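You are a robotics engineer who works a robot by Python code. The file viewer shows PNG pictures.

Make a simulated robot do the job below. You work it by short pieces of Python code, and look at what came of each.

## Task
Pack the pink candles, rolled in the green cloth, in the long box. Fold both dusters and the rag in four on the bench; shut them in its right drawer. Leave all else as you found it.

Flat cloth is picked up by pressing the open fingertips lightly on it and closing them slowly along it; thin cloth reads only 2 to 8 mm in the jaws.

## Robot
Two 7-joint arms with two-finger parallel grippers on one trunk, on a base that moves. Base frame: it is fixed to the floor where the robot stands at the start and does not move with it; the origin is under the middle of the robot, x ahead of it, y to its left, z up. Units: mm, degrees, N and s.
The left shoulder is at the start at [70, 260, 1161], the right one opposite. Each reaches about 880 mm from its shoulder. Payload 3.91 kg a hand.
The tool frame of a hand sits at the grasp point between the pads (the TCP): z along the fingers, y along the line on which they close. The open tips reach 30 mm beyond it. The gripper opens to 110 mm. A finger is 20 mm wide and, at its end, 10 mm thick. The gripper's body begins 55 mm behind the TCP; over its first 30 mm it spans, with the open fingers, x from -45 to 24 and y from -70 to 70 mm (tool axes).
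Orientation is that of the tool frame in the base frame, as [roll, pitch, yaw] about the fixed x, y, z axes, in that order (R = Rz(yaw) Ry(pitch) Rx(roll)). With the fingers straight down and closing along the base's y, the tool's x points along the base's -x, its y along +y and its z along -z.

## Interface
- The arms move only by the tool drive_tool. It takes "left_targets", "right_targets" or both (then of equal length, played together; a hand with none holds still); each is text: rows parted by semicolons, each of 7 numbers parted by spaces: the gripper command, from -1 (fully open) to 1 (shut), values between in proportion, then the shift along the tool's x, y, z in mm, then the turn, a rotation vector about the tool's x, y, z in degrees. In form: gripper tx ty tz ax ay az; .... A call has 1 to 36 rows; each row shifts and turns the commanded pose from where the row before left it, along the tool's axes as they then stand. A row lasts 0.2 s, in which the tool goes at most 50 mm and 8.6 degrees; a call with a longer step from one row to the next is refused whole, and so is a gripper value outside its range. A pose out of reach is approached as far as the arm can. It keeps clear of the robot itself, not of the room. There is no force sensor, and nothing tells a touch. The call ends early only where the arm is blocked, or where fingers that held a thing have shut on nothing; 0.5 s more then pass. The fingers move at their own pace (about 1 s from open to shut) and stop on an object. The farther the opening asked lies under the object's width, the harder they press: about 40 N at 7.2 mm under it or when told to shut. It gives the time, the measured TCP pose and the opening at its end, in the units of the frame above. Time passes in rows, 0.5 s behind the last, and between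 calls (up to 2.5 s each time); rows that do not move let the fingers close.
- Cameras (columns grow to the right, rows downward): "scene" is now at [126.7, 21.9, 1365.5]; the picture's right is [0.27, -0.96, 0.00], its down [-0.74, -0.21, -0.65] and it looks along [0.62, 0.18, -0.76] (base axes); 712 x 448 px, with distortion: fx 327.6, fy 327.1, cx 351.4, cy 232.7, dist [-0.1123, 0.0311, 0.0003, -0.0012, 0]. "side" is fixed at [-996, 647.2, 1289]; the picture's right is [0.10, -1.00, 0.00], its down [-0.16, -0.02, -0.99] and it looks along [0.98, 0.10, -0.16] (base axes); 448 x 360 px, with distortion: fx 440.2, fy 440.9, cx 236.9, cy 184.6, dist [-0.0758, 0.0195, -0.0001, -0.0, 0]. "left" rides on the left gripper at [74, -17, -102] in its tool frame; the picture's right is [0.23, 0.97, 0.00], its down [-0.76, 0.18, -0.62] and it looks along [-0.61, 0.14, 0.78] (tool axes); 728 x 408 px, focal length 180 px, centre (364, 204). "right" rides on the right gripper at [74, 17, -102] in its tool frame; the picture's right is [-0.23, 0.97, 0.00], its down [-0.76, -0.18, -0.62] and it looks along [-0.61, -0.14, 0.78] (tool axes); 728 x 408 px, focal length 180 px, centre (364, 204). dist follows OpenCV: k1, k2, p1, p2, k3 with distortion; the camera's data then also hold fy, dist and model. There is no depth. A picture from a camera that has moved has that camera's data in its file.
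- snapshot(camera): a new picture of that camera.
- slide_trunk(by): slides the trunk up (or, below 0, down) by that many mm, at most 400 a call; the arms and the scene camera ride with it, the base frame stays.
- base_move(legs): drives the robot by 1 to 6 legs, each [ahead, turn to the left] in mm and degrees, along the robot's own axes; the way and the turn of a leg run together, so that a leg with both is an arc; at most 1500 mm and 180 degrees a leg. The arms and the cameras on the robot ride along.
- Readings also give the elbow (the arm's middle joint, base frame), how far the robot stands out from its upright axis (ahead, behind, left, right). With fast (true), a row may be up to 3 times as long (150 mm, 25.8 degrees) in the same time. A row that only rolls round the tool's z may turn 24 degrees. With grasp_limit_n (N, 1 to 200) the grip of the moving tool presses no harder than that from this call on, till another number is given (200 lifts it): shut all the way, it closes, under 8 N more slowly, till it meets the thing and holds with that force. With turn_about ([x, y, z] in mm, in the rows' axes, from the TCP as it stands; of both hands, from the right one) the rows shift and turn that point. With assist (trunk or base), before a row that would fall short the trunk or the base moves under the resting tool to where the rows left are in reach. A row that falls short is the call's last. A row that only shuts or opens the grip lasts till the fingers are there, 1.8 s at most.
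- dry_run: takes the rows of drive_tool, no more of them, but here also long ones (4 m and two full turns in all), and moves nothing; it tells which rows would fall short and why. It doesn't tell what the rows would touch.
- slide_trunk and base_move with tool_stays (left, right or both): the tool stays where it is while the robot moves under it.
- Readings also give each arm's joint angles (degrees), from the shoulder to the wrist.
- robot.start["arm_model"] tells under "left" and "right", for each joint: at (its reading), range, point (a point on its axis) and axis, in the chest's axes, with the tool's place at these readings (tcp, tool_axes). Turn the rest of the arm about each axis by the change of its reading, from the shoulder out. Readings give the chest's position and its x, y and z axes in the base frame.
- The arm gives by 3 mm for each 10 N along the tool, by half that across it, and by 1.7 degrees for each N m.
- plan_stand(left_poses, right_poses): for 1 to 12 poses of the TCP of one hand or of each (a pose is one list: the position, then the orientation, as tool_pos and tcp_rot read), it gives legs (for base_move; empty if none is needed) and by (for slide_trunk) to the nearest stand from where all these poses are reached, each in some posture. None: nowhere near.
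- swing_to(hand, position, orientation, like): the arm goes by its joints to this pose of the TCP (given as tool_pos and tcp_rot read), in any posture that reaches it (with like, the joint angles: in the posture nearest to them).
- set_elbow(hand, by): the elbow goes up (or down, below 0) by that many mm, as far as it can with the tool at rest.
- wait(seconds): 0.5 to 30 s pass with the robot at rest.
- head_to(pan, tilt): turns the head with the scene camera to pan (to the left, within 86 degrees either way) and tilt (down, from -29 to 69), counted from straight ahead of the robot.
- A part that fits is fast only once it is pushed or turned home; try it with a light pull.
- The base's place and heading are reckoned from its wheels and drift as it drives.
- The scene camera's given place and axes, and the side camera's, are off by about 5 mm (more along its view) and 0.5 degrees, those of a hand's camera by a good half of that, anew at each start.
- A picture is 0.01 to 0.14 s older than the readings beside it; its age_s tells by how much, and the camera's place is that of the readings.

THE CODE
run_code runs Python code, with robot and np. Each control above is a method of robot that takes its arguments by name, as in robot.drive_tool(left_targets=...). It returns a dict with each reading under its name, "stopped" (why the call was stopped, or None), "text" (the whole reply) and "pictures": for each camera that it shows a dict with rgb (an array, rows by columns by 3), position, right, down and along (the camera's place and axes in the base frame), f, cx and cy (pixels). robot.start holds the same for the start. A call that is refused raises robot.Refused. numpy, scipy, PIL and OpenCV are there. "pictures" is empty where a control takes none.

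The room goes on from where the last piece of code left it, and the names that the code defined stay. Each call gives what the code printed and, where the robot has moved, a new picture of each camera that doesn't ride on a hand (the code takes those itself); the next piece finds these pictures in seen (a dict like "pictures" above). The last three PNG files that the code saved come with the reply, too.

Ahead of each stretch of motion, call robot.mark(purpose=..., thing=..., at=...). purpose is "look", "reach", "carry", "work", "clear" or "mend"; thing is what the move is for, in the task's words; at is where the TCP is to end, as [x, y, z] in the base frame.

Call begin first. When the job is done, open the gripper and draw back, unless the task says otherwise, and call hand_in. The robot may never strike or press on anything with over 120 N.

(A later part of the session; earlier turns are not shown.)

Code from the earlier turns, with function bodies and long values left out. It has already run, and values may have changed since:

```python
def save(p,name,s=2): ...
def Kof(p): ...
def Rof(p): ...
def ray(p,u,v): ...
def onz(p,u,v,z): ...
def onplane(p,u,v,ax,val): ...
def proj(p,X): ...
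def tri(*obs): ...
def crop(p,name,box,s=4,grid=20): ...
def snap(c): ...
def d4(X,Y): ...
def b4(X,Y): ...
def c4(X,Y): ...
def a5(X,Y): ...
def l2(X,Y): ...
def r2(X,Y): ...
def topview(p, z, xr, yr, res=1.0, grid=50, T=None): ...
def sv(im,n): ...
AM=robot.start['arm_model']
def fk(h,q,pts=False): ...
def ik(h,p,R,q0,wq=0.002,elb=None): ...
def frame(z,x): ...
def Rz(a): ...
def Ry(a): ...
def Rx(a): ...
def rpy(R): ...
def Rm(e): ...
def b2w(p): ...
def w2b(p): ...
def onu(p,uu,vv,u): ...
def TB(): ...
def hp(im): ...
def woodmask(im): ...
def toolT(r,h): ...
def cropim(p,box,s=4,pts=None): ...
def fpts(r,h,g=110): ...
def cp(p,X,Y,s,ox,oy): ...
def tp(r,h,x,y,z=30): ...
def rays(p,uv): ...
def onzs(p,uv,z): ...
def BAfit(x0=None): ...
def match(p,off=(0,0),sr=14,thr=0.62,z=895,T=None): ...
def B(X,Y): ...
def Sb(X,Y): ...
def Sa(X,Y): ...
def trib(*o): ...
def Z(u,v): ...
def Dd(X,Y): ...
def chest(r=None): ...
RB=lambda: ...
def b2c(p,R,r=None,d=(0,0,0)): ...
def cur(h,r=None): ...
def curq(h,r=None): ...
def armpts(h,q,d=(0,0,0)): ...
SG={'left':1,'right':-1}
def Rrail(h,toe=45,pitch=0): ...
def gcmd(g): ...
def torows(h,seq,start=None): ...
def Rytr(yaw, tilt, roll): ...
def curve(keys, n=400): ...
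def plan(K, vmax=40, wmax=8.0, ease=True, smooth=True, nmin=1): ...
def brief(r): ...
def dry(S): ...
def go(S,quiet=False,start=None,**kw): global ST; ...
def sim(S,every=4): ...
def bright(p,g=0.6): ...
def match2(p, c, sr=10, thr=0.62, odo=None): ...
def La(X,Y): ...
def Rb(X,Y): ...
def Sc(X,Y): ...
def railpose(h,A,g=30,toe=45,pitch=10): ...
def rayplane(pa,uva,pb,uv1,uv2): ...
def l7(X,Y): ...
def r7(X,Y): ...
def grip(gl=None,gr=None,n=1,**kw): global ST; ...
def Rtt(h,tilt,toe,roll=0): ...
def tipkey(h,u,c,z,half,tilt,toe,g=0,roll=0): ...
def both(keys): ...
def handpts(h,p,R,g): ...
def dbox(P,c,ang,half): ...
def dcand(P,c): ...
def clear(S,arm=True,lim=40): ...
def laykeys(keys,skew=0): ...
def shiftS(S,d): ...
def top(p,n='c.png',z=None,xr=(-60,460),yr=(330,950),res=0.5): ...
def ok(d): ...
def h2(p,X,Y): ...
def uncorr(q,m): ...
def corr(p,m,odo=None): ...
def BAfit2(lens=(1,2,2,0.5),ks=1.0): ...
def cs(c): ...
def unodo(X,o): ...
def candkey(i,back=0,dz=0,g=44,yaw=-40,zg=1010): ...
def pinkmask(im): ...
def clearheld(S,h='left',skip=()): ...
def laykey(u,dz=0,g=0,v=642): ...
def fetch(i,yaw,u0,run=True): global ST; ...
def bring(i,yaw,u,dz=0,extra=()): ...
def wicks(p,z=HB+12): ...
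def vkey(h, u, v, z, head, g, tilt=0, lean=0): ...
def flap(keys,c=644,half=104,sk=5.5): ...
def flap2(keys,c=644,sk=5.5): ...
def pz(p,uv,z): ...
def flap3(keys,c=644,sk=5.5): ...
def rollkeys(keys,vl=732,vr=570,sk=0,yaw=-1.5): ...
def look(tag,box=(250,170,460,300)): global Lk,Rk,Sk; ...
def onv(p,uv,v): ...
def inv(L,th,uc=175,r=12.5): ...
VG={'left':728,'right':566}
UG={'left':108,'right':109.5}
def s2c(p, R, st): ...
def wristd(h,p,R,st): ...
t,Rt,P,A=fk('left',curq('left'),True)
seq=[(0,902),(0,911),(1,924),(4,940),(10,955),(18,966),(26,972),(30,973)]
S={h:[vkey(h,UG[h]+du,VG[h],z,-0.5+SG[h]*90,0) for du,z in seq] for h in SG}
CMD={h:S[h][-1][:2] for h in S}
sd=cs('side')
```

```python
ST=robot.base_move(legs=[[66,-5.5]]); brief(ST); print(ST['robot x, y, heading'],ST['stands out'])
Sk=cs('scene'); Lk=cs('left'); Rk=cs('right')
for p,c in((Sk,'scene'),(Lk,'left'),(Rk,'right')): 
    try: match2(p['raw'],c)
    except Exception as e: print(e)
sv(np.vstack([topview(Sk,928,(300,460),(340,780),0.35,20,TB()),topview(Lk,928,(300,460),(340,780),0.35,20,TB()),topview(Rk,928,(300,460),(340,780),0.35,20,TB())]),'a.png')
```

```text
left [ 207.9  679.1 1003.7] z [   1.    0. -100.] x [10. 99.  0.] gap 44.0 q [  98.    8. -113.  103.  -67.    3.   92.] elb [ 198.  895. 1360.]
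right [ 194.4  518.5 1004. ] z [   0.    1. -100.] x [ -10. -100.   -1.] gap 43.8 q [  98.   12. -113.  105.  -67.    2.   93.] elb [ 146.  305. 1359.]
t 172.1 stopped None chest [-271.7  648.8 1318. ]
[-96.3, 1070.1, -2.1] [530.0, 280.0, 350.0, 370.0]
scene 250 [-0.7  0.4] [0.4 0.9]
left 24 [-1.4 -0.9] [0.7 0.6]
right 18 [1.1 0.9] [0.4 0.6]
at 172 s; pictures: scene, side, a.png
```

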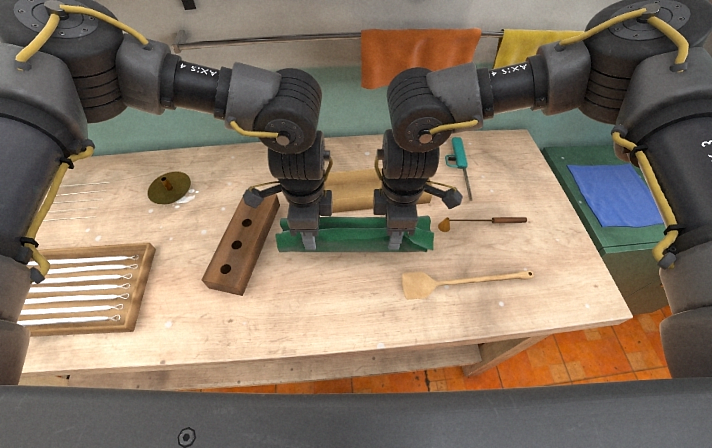

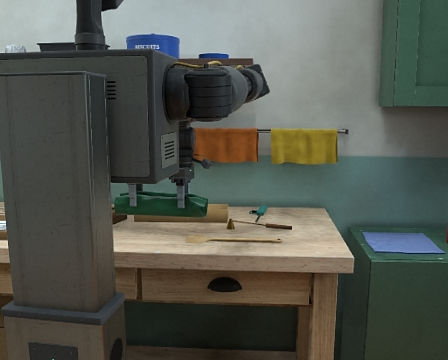

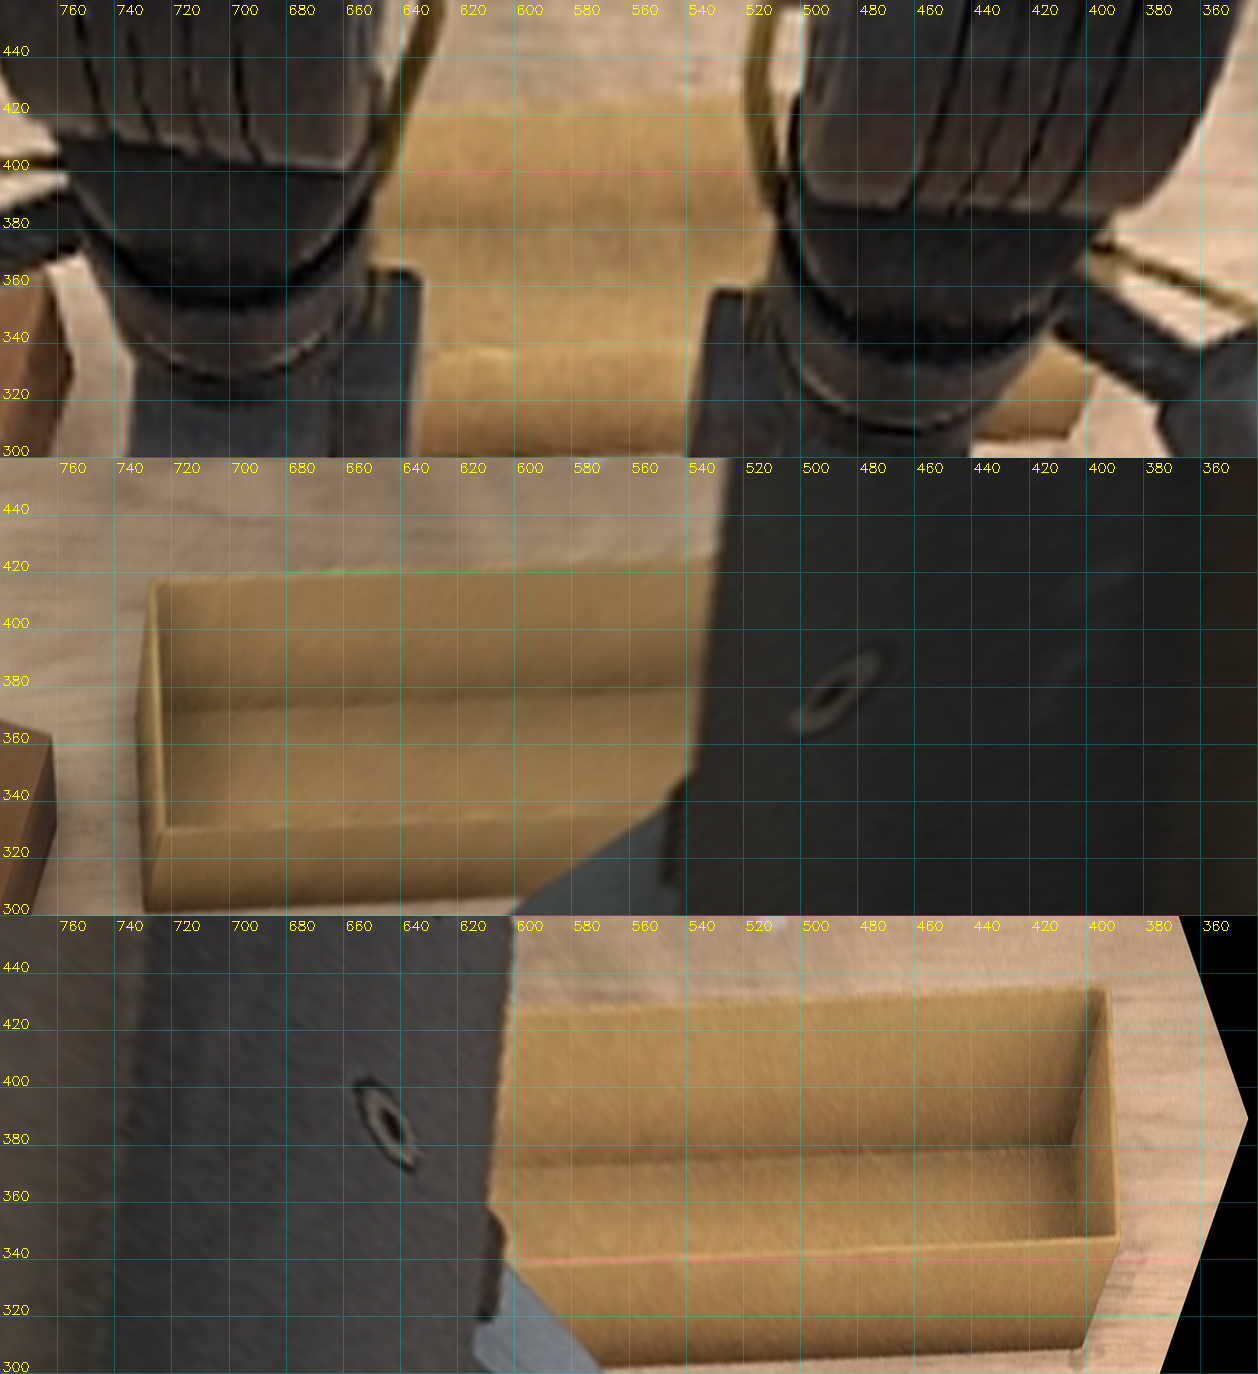

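```python
def pairframe():
    pl,_=cur('left'); pr,_=cur('right'); m=(pl+pr)/2; d=pl-pr; return m,np.degrees(np.arctan2(-d[0],d[1]))
def rigid(keys,base=None):
    # keys: (u,v,z of midpoint of TCPs, heading, gap)
    m,a,P=base or (*pairframe(),{h:cur(h) for h in SG})
    return {h:[(np.array(k[:3],float)+Rz(k[3]-a)@(P[h][0]-m),Rz(k[3]-a)@P[h][1],k[4]) for k in keys] for h in SG}
m,a=pairframe(); print(m,a); BASE=(m,a,{h:cur(h) for h in SG})
K=rigid([(290,578,1006,-0.5,0),(365,564,1002,2.5,0),(382,562.5,994,2.9,0)],BASE)
S=plan(K,vmax=22,wmax=3); clear(S); d=dry(S)
if ok(d['text']):
    go(S); CMD={h:S[h][-1][:2] for h in S}; look(0,(270,130,480,260))
    sv(np.vstack([topview(Lk,928,(300,460),(340,780),0.35,20,TB()),topview(Rk,928,(300,460),(340,780),0.35,20,TB())]),'c.png')
```

```text
[ 201.1  598.8 1003.9] -4.797009073553984
left {'box': (33.9, 9)} ikerr 0.0 qmin [  94.  -11. -129.   42.  -67.    4.   66.] qmax [  98.    8. -113.  100.  -63.   30.   91.]
right {'box': (34.2, 9)} ikerr 0.0 qmin [  94.   -5. -133.   43.  -67.    3.   49.] qmax [  99.   12. -113.  102.  -60.   34.   90.]
10 rows: every row is in reach
left [378.8 642.8 992.9] z [   1.    0. -100.] x [ -3. 100.   0.] gap 44.0 q [  93.  -11. -126.   41.  -66.   28.   63.] elb [ 179.  777. 1318.]
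right [386.9 481.8 993.1] z [   0.    0. -100.] x [   3. -100.   -0.] gap 43.8 q [  93.   -5. -129.   41.  -64.   31.   46.] elb [ 157.  408. 1320.]
t 175.5 stopped None chest [-270.3  648.5 1318. ]
at 176 s; pictures: scene, side, a.png, b.png, c.png
```

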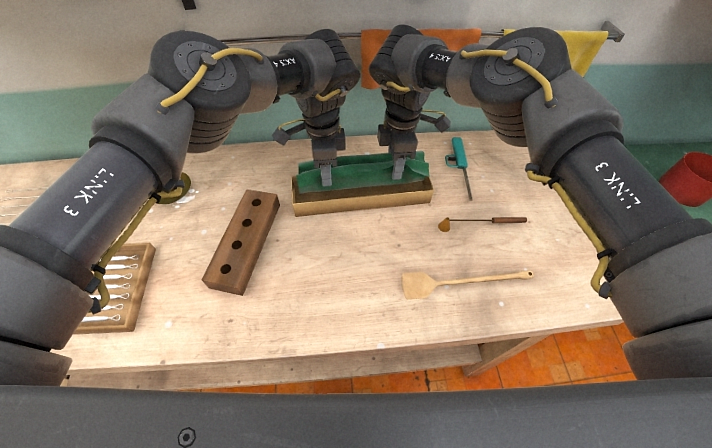

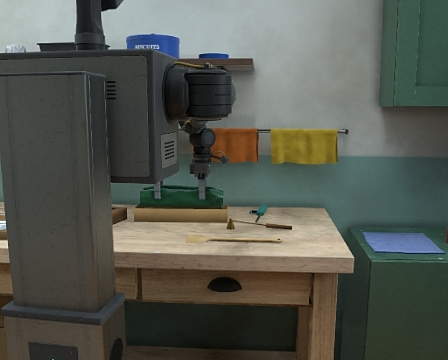

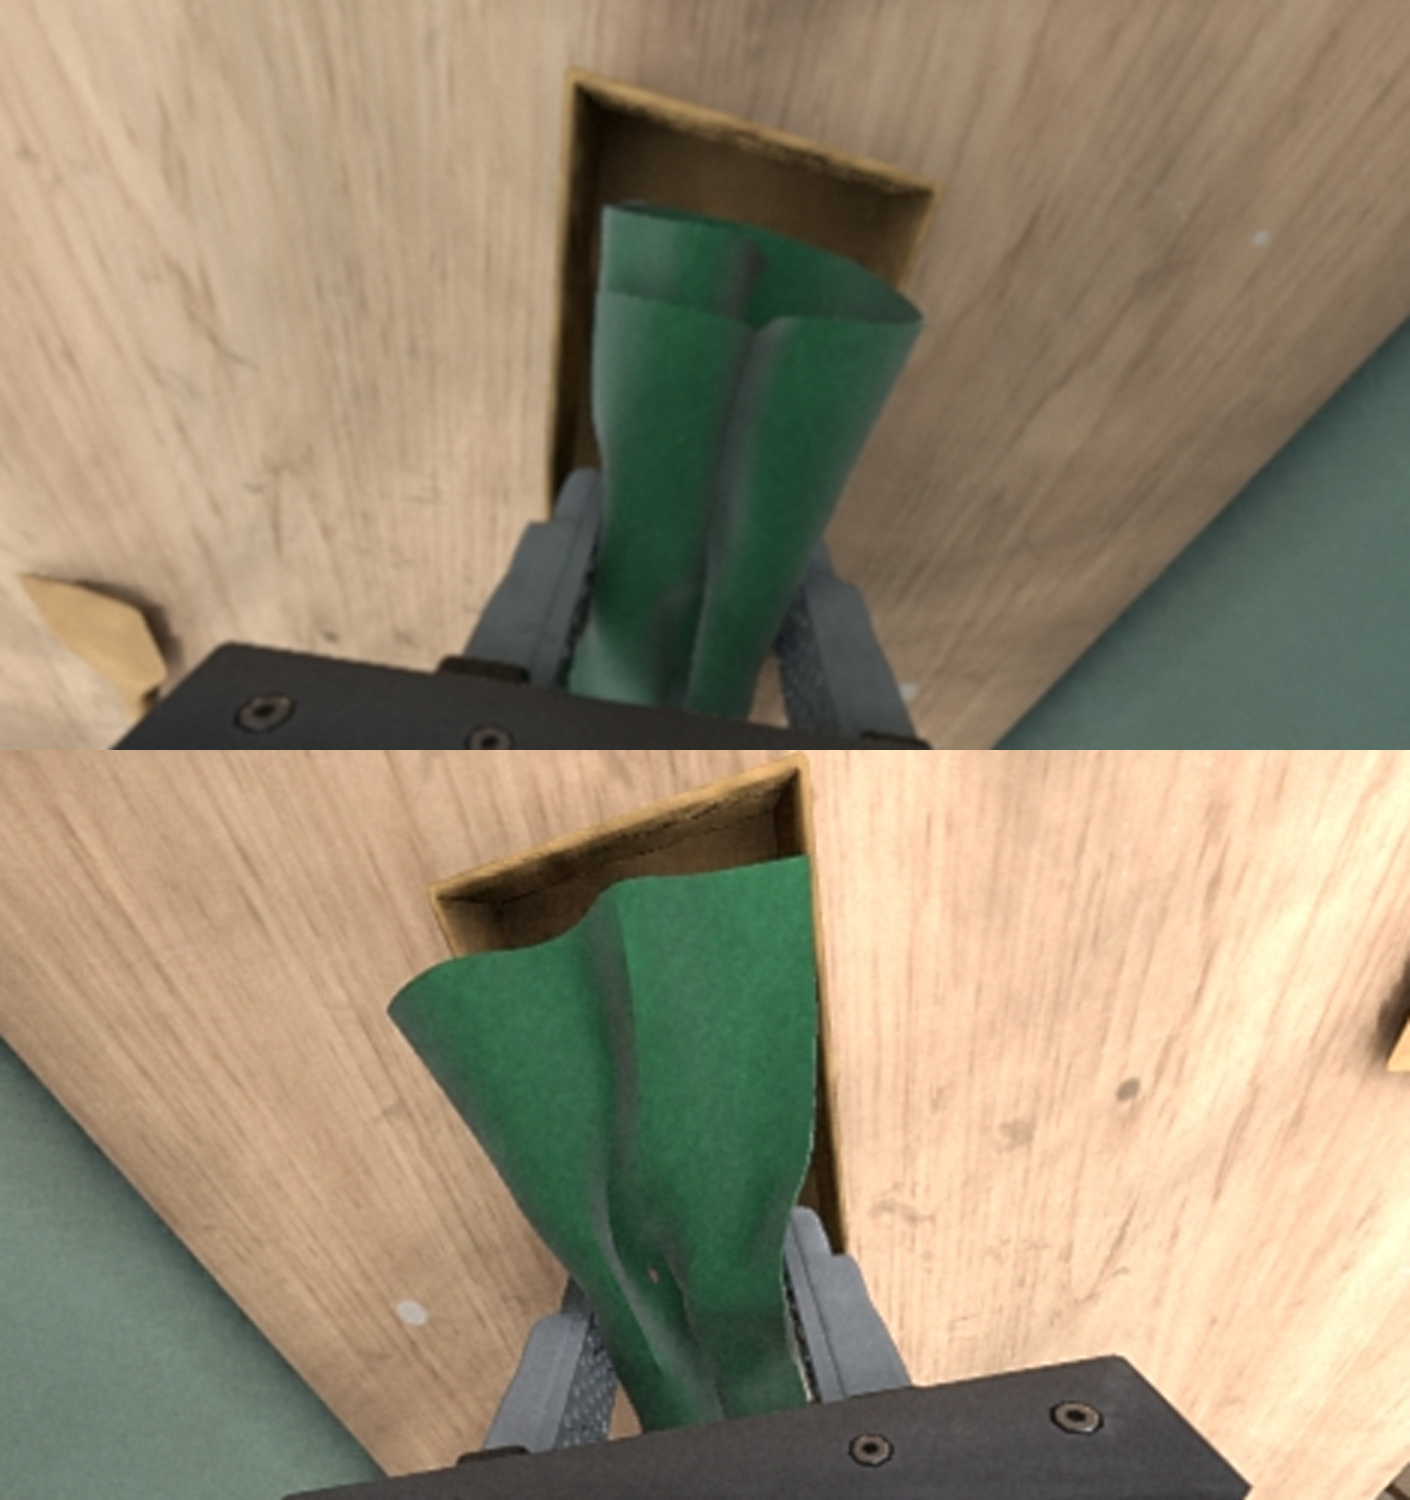

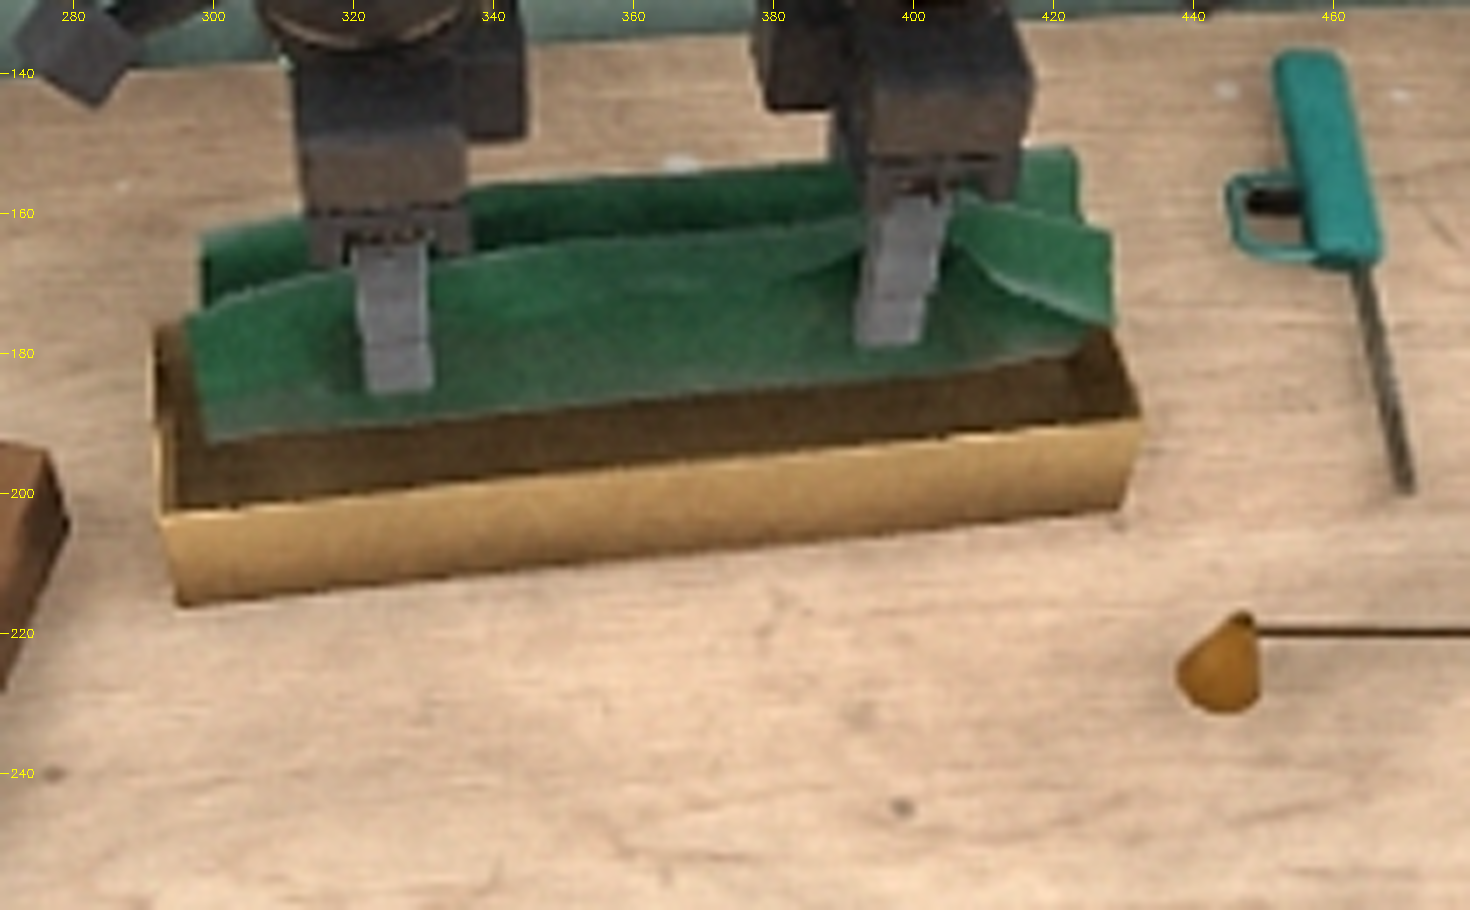

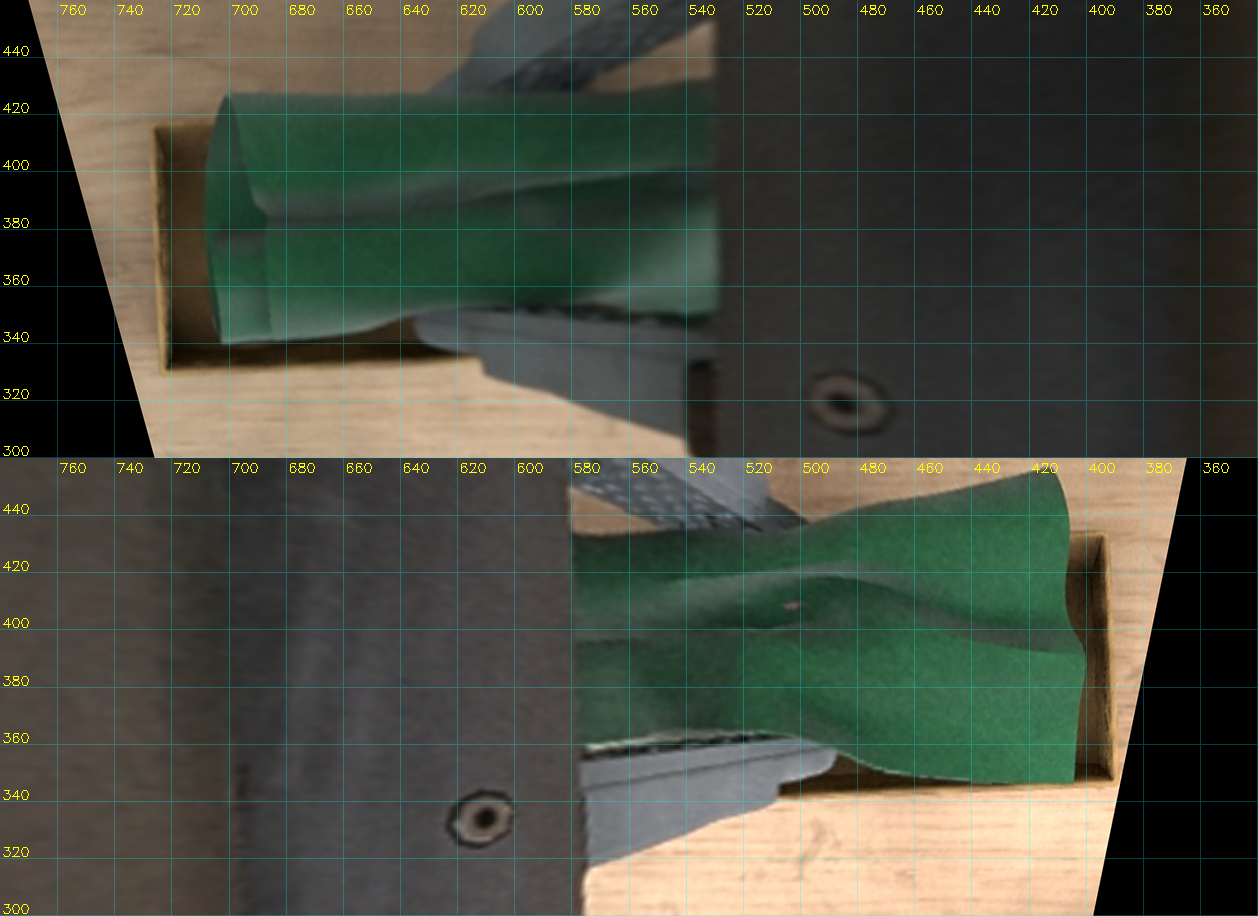

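```python
m,a=pairframe(); print(m,a); BASE=(m,a,{h:cur(h) for h in SG})
K=rigid([(381.4,564.8,z+30,2.95,0) for z in (955,944,932,921,912,906,902,901)],BASE)
S=K; clear(S); d=dry(S)
if ok(d['text']):
    go(S); CMD={h:S[h][-1][:2] for h in S}; look(0,(270,130,480,260))
    sv(np.vstack([topview(Lk,928,(300,460),(340,780),0.35,20,TB()),topview(Rk,928,(300,460),(340,780),0.35,20,TB())]),'c.png')
```

```text
[382.9 562.3 993. ] 2.8884502634412925
left {'box': (-24.1, 5), 'bench': (20.9, 7)} ikerr 0.0 qmin [  86.  -13. -133.   36.  -66.   27.   63.] qmax [  92.  -10. -125.   42.  -59.   30.   65.]
right {'box': (-23.8, 5), 'bench': (21.2, 7)} ikerr 0.0 qmin [  86.   -8. -134.   32.  -63.   31.   45.] qmax [  92.   -5. -129.   41.  -59.   33.   46.]
8 rows: every row is in reach
left [377.4 645.4 932. ] z [   1.    0. -100.] x [ -3. 100.   0.] gap 44.0 q [  86.  -13. -130.   33.  -62.   28.   62.] elb [ 170.  764. 1270.]
right [385.5 484.4 931.5] z [   0.    0. -100.] x [   4. -100.   -0.] gap 43.8 q [  86.   -8. -134.   32.  -59.   33.   45.] elb [ 151.  429. 1269.]
t 178.5 stopped None chest [-270.4  648.2 1318. ]
at 179 s; pictures: scene, side, a.png, b.png, c.png
```

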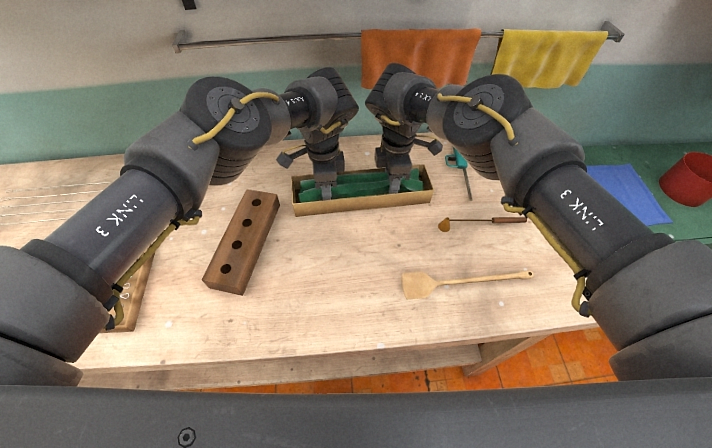

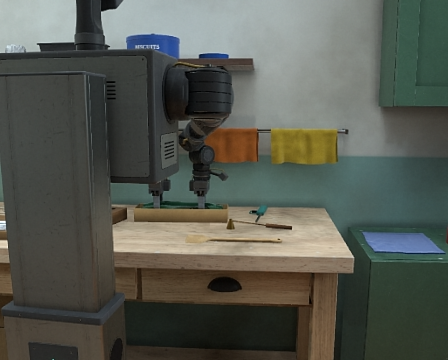

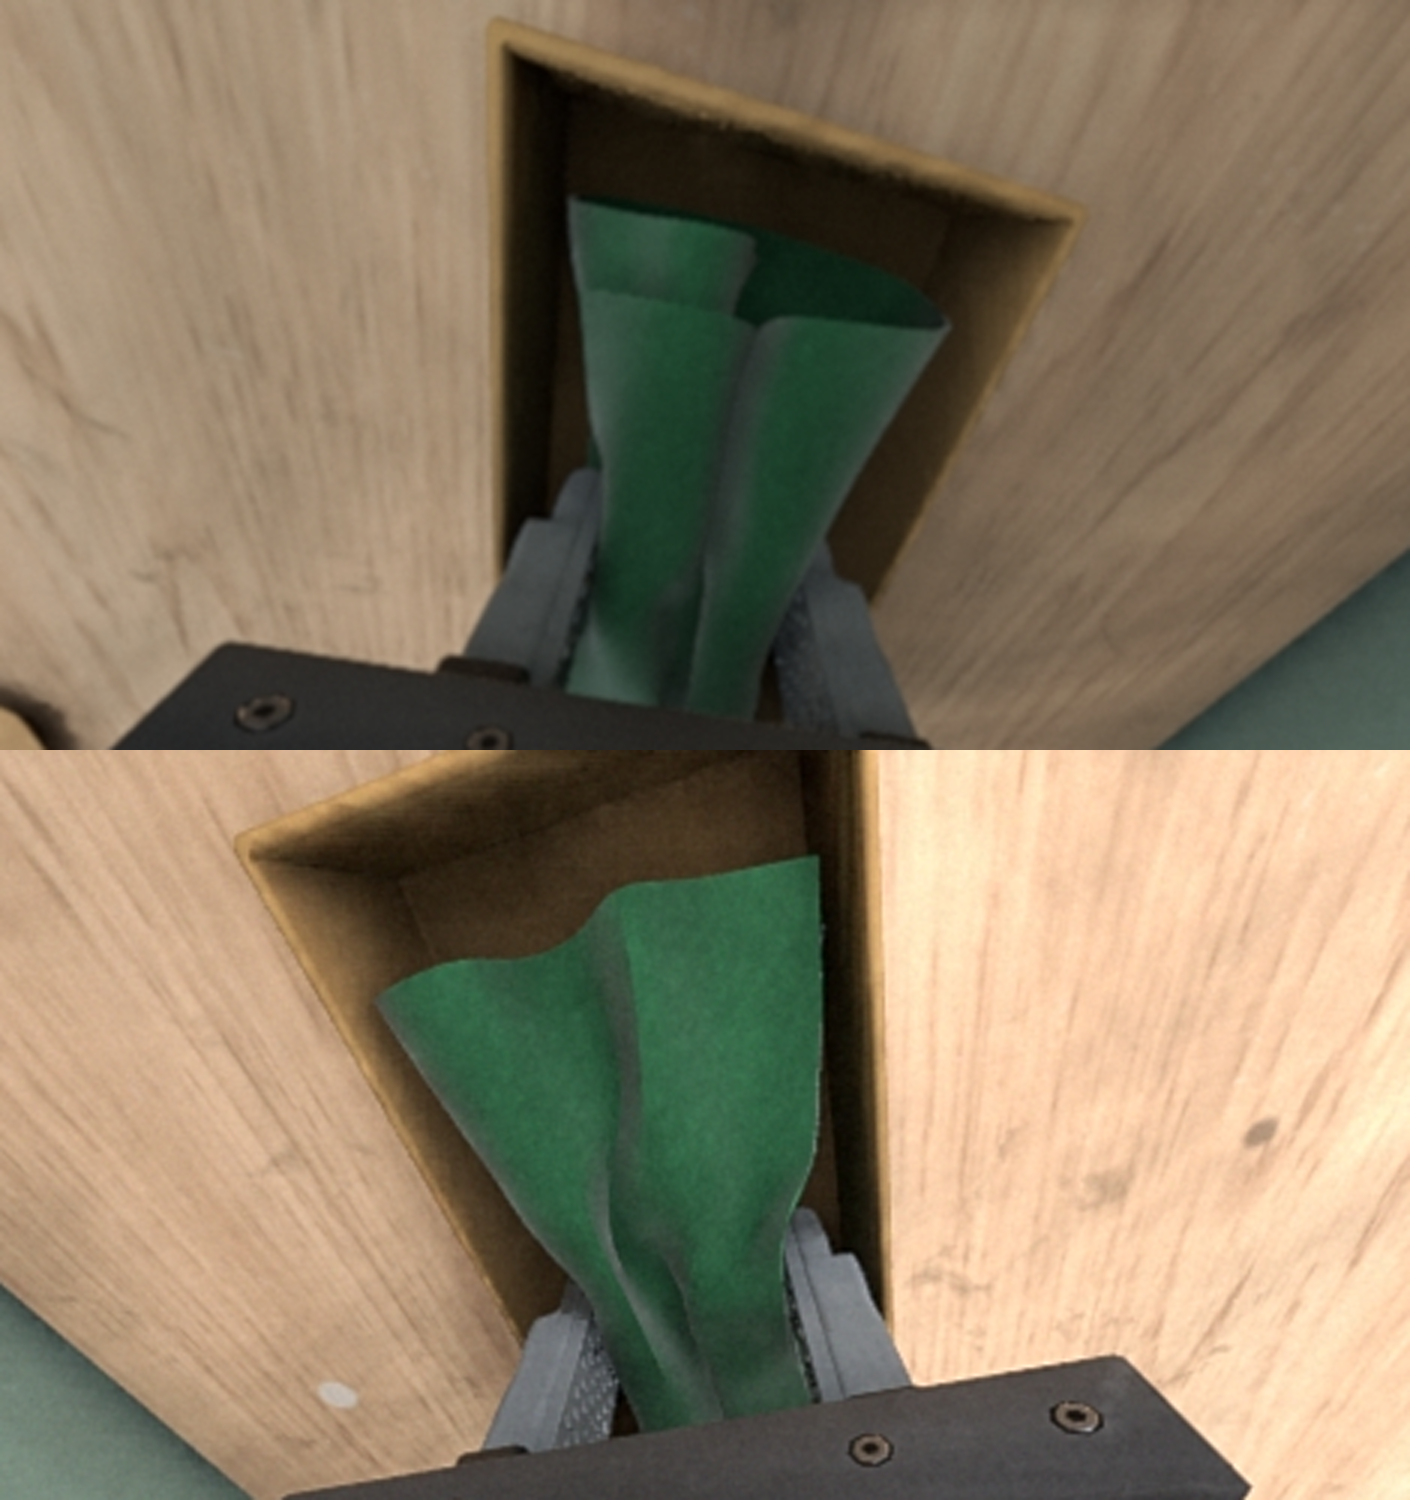

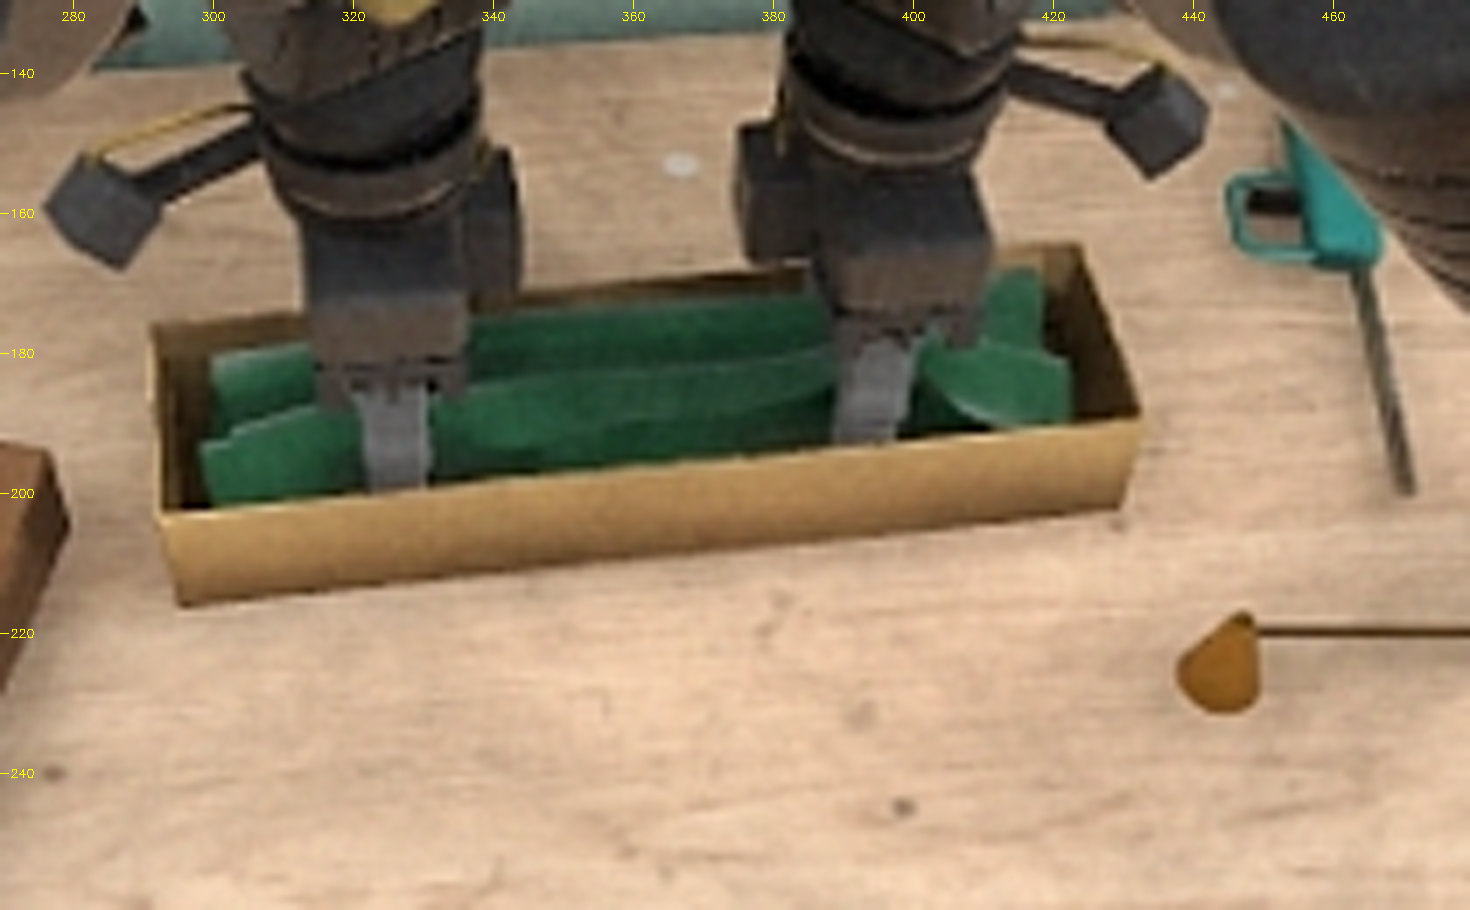

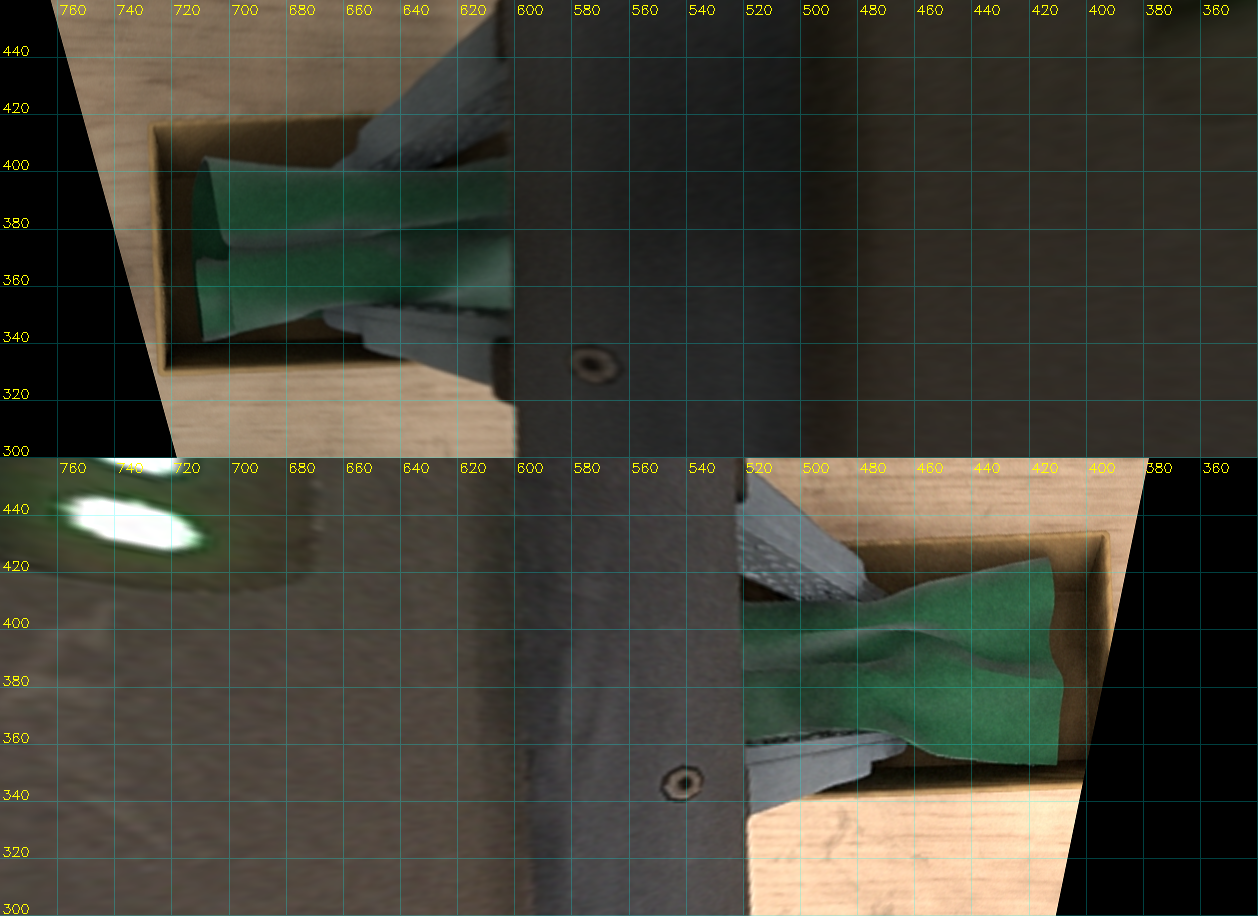

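```python
robot.mark(purpose='clear',thing='pink candles rolled in the green cloth',at=b2w([377,645,985]).tolist())
seq=[(901,48.5),(901,48.5),(905,48.5),(910,48.5),(912,54),(915,58),(921,58),(929,58),(938,58),(947,58),(953,58)]
S=rigid([(381.4,564.8,z+30,2.95,g) for z,g in seq],BASE)
go(S,start=CMD,grasp_limit_n=200); CMD={h:S[h][-1][:2] for h in S}; look(0,(270,130,480,260))
sv(np.vstack([topview(Lk,912,(300,460),(340,780),0.35,20,TB()),topview(Rk,912,(300,460),(340,780),0.35,20,TB())]),'c.png')
```

```text
left [377.2 645.2 983.2] z [   1.    0. -100.] x [ -3. 100.   0.] gap 57.9 q [  92.  -10. -124.   40.  -67.   26.   62.] elb [ 180.  779. 1310.]
right [385.8 484.1 983.4] z [   0.    0. -100.] x [   4. -100.   -0.] gap 57.6 q [  92.   -5. -128.   40.  -64.   30.   45.] elb [ 157.  411. 1312.]
t 181.9 stopped None chest [-270.3  648.3 1318. ]
at 182 s; pictures: scene, side, a.png, b.png, c.png
```

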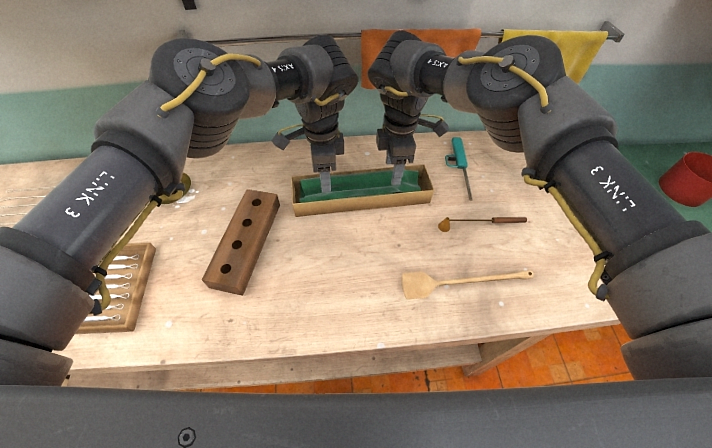

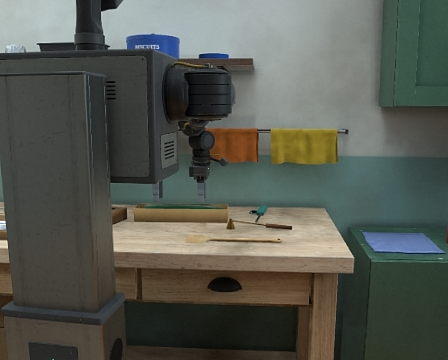

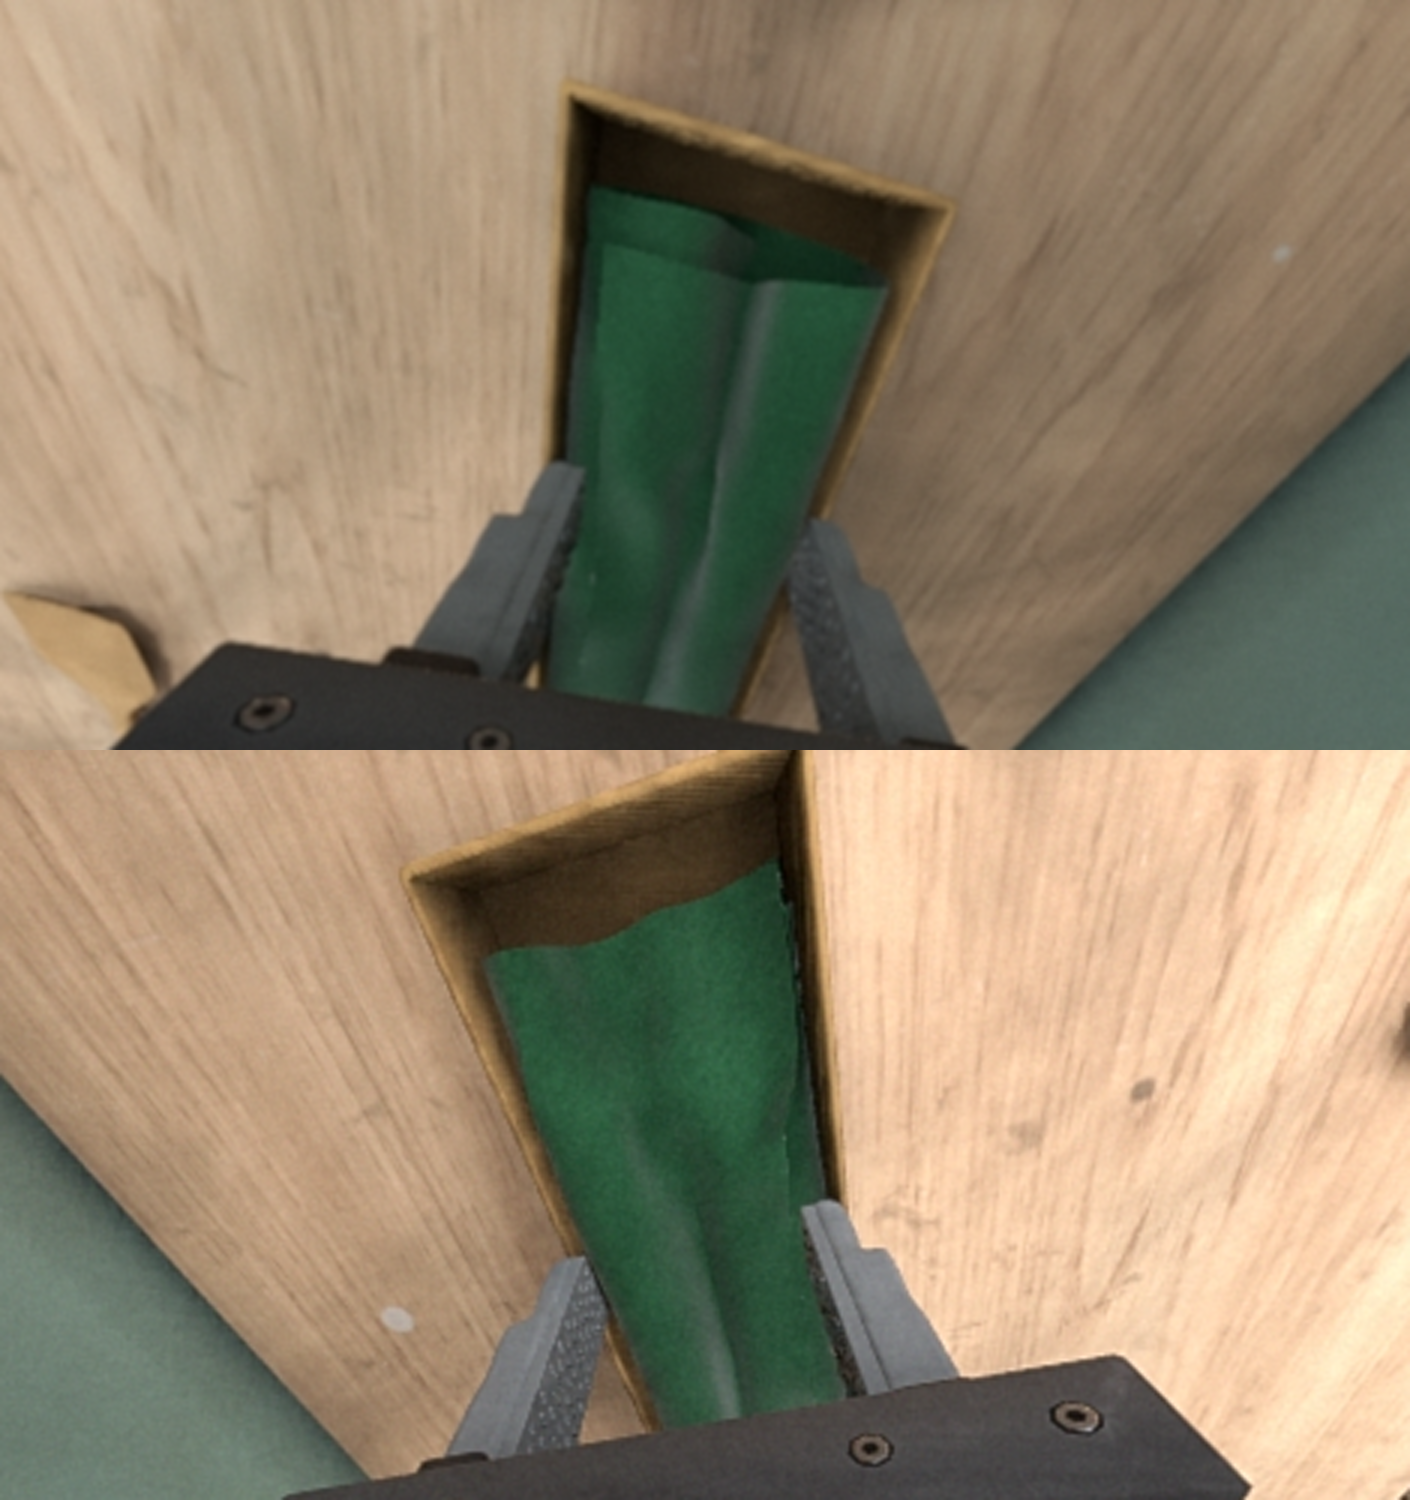

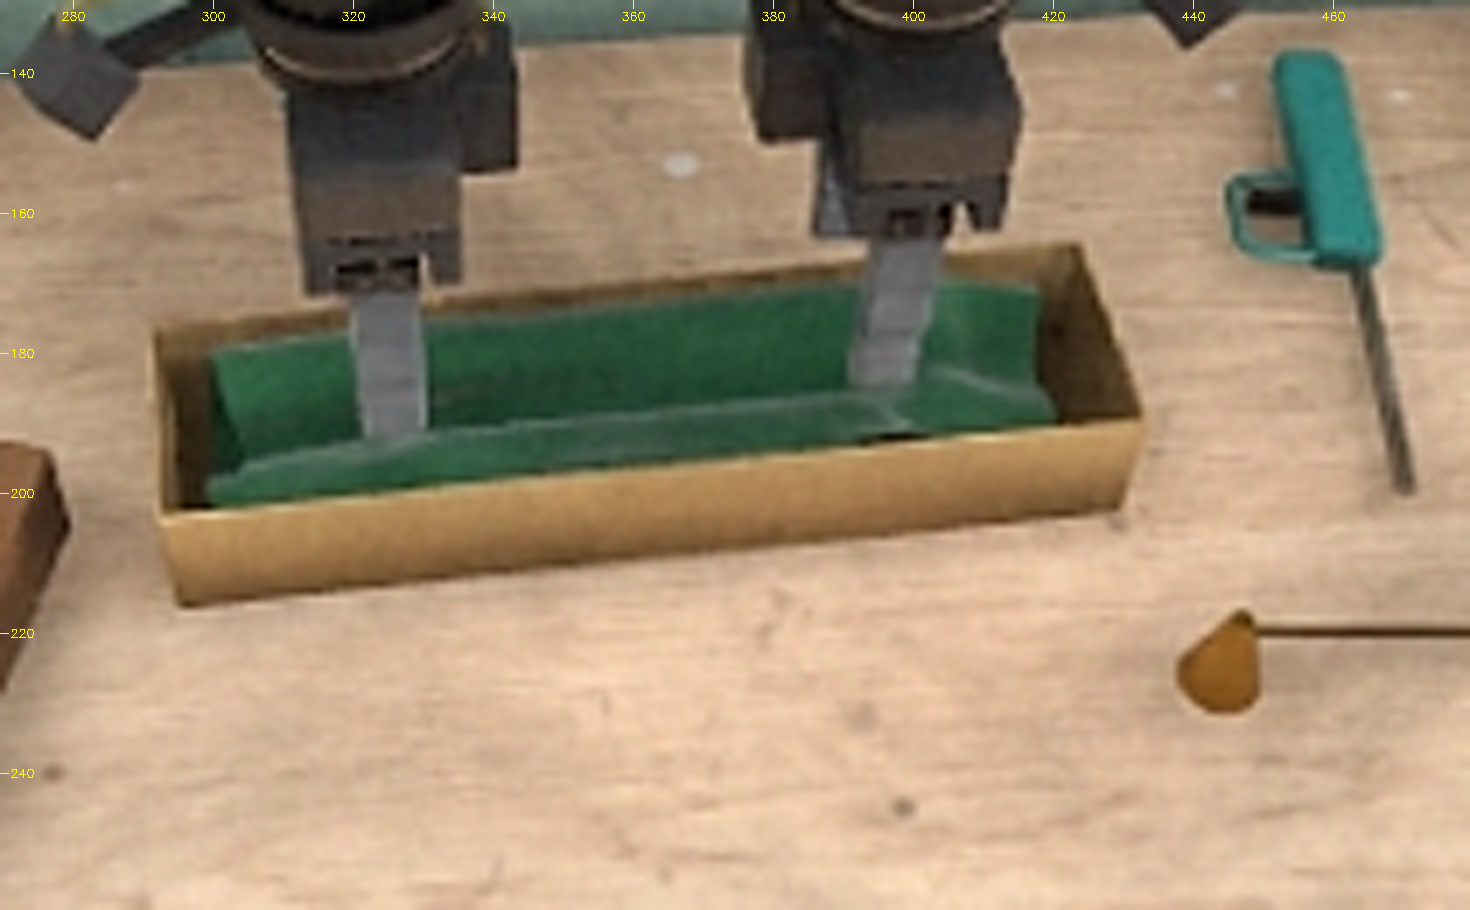

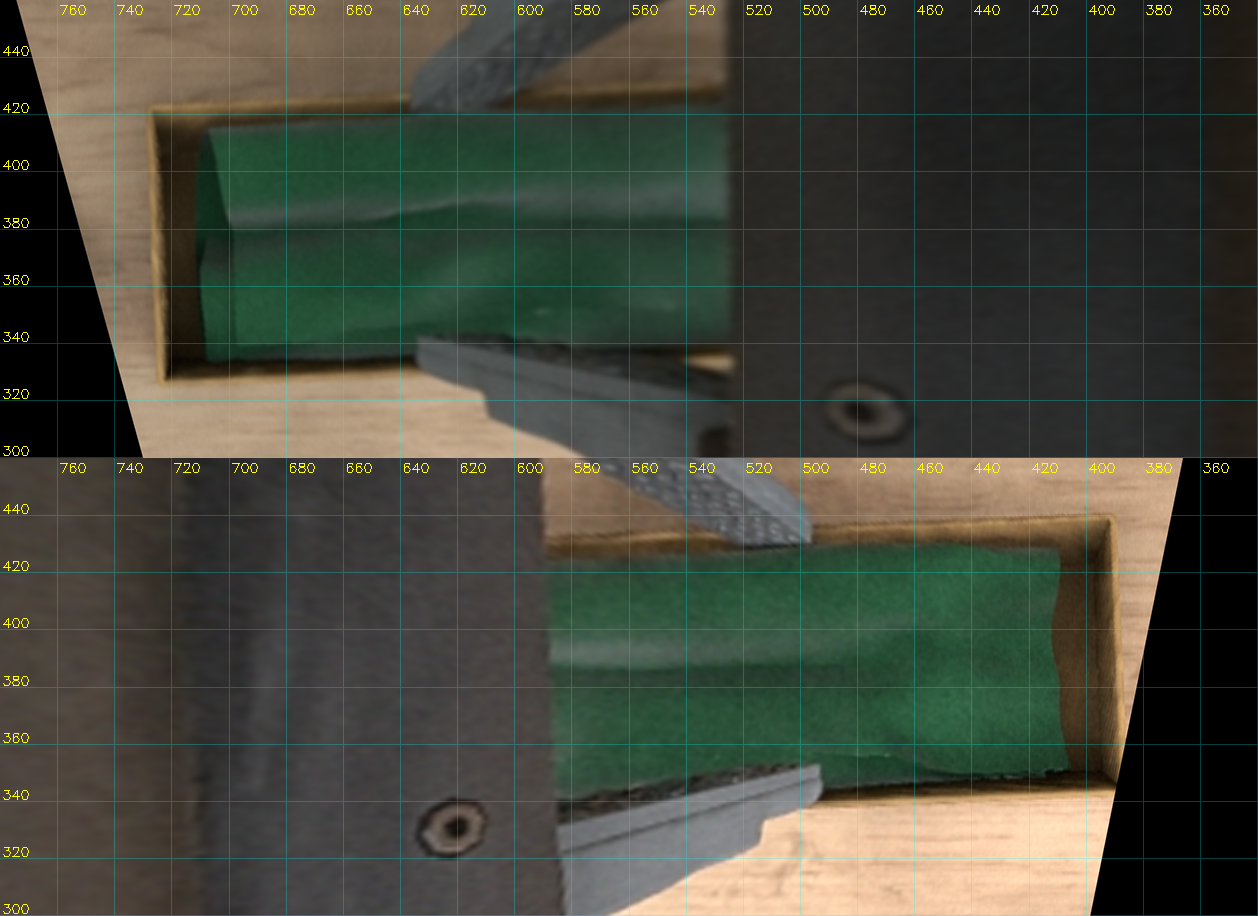

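```python
def LP(X,Y): return (Lk,*cp(Lk,X,Y,3,130,0))
def RP(X,Y): return (Rk,*cp(Rk,X,Y-750,3,130,0))
def SP(X,Y,b=(270,130)): return (Sk,*cp(Sk,X,Y,7,*b))
print('far fold L',trib(LP(886,288),SP(214,354)))
print('near fold L',trib(LP(592,186),SP(207,490)))
print('far fold R',trib(RP(487,958),SP(1038,292)))
print('corner R',trib(RP(778,860),SP(1057,420)))
sv(np.hstack([bright(cropim(Lk,(300,30,460,170),6)),bright(cropim(Rk,(270,10,430,150),6))]) if True else None,'a.png')
sv(bright(cropim(Sk,(285,160,440,215),10)),'b.png')
sd=cs('side'); crop(sd,'c.png',(125,190,235,230),12)
```

```text
far fold L (array([412.1, 707.7, 918.4]), [0.3, 0.3])
near fold L (array([337.2, 708.6, 933.2]), [0.0, 0.0])
far fold R (array([426.4, 407.8, 910. ]), [2.2, 2.2])
corner R (array([353.5, 411.1, 919.5]), [4.9, 4.9])
Traceback (most recent call last):
  File "code82", line 8, in <module>
    sv(np.hstack([bright(cropim(Lk,(300,30,460,170),6)),bright(cropim(Rk,(270,10,430,150),6))]) if True else None,'a.png')
                  ~~~~~~^^^^^^^^^^^^^^^^^^^^^^^^^^^^^^^
  File "code21", line 3, in bright
    q=dict(p); q['rgb']=(255*(p['rgb']/255.)**g).astype(np.uint8); return q
ValueError: dictionary update sequence element #0 has length 960; 2 is required
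at 182 s; pictures: none, as the robot has not moved
```

```python
sv(np.hstack([cropim(bright(Lk),(300,30,460,170),5),cropim(bright(Rk),(270,10,430,150),5)]),'a.png')
sv(cropim(bright(Sk),(285,160,440,215),10),'b.png')
sd=cs('side'); crop(bright(sd),'c.png',(125,190,235,230),12)
```

```text
at 182 s; pictures: a.png, b.png, c.png
```

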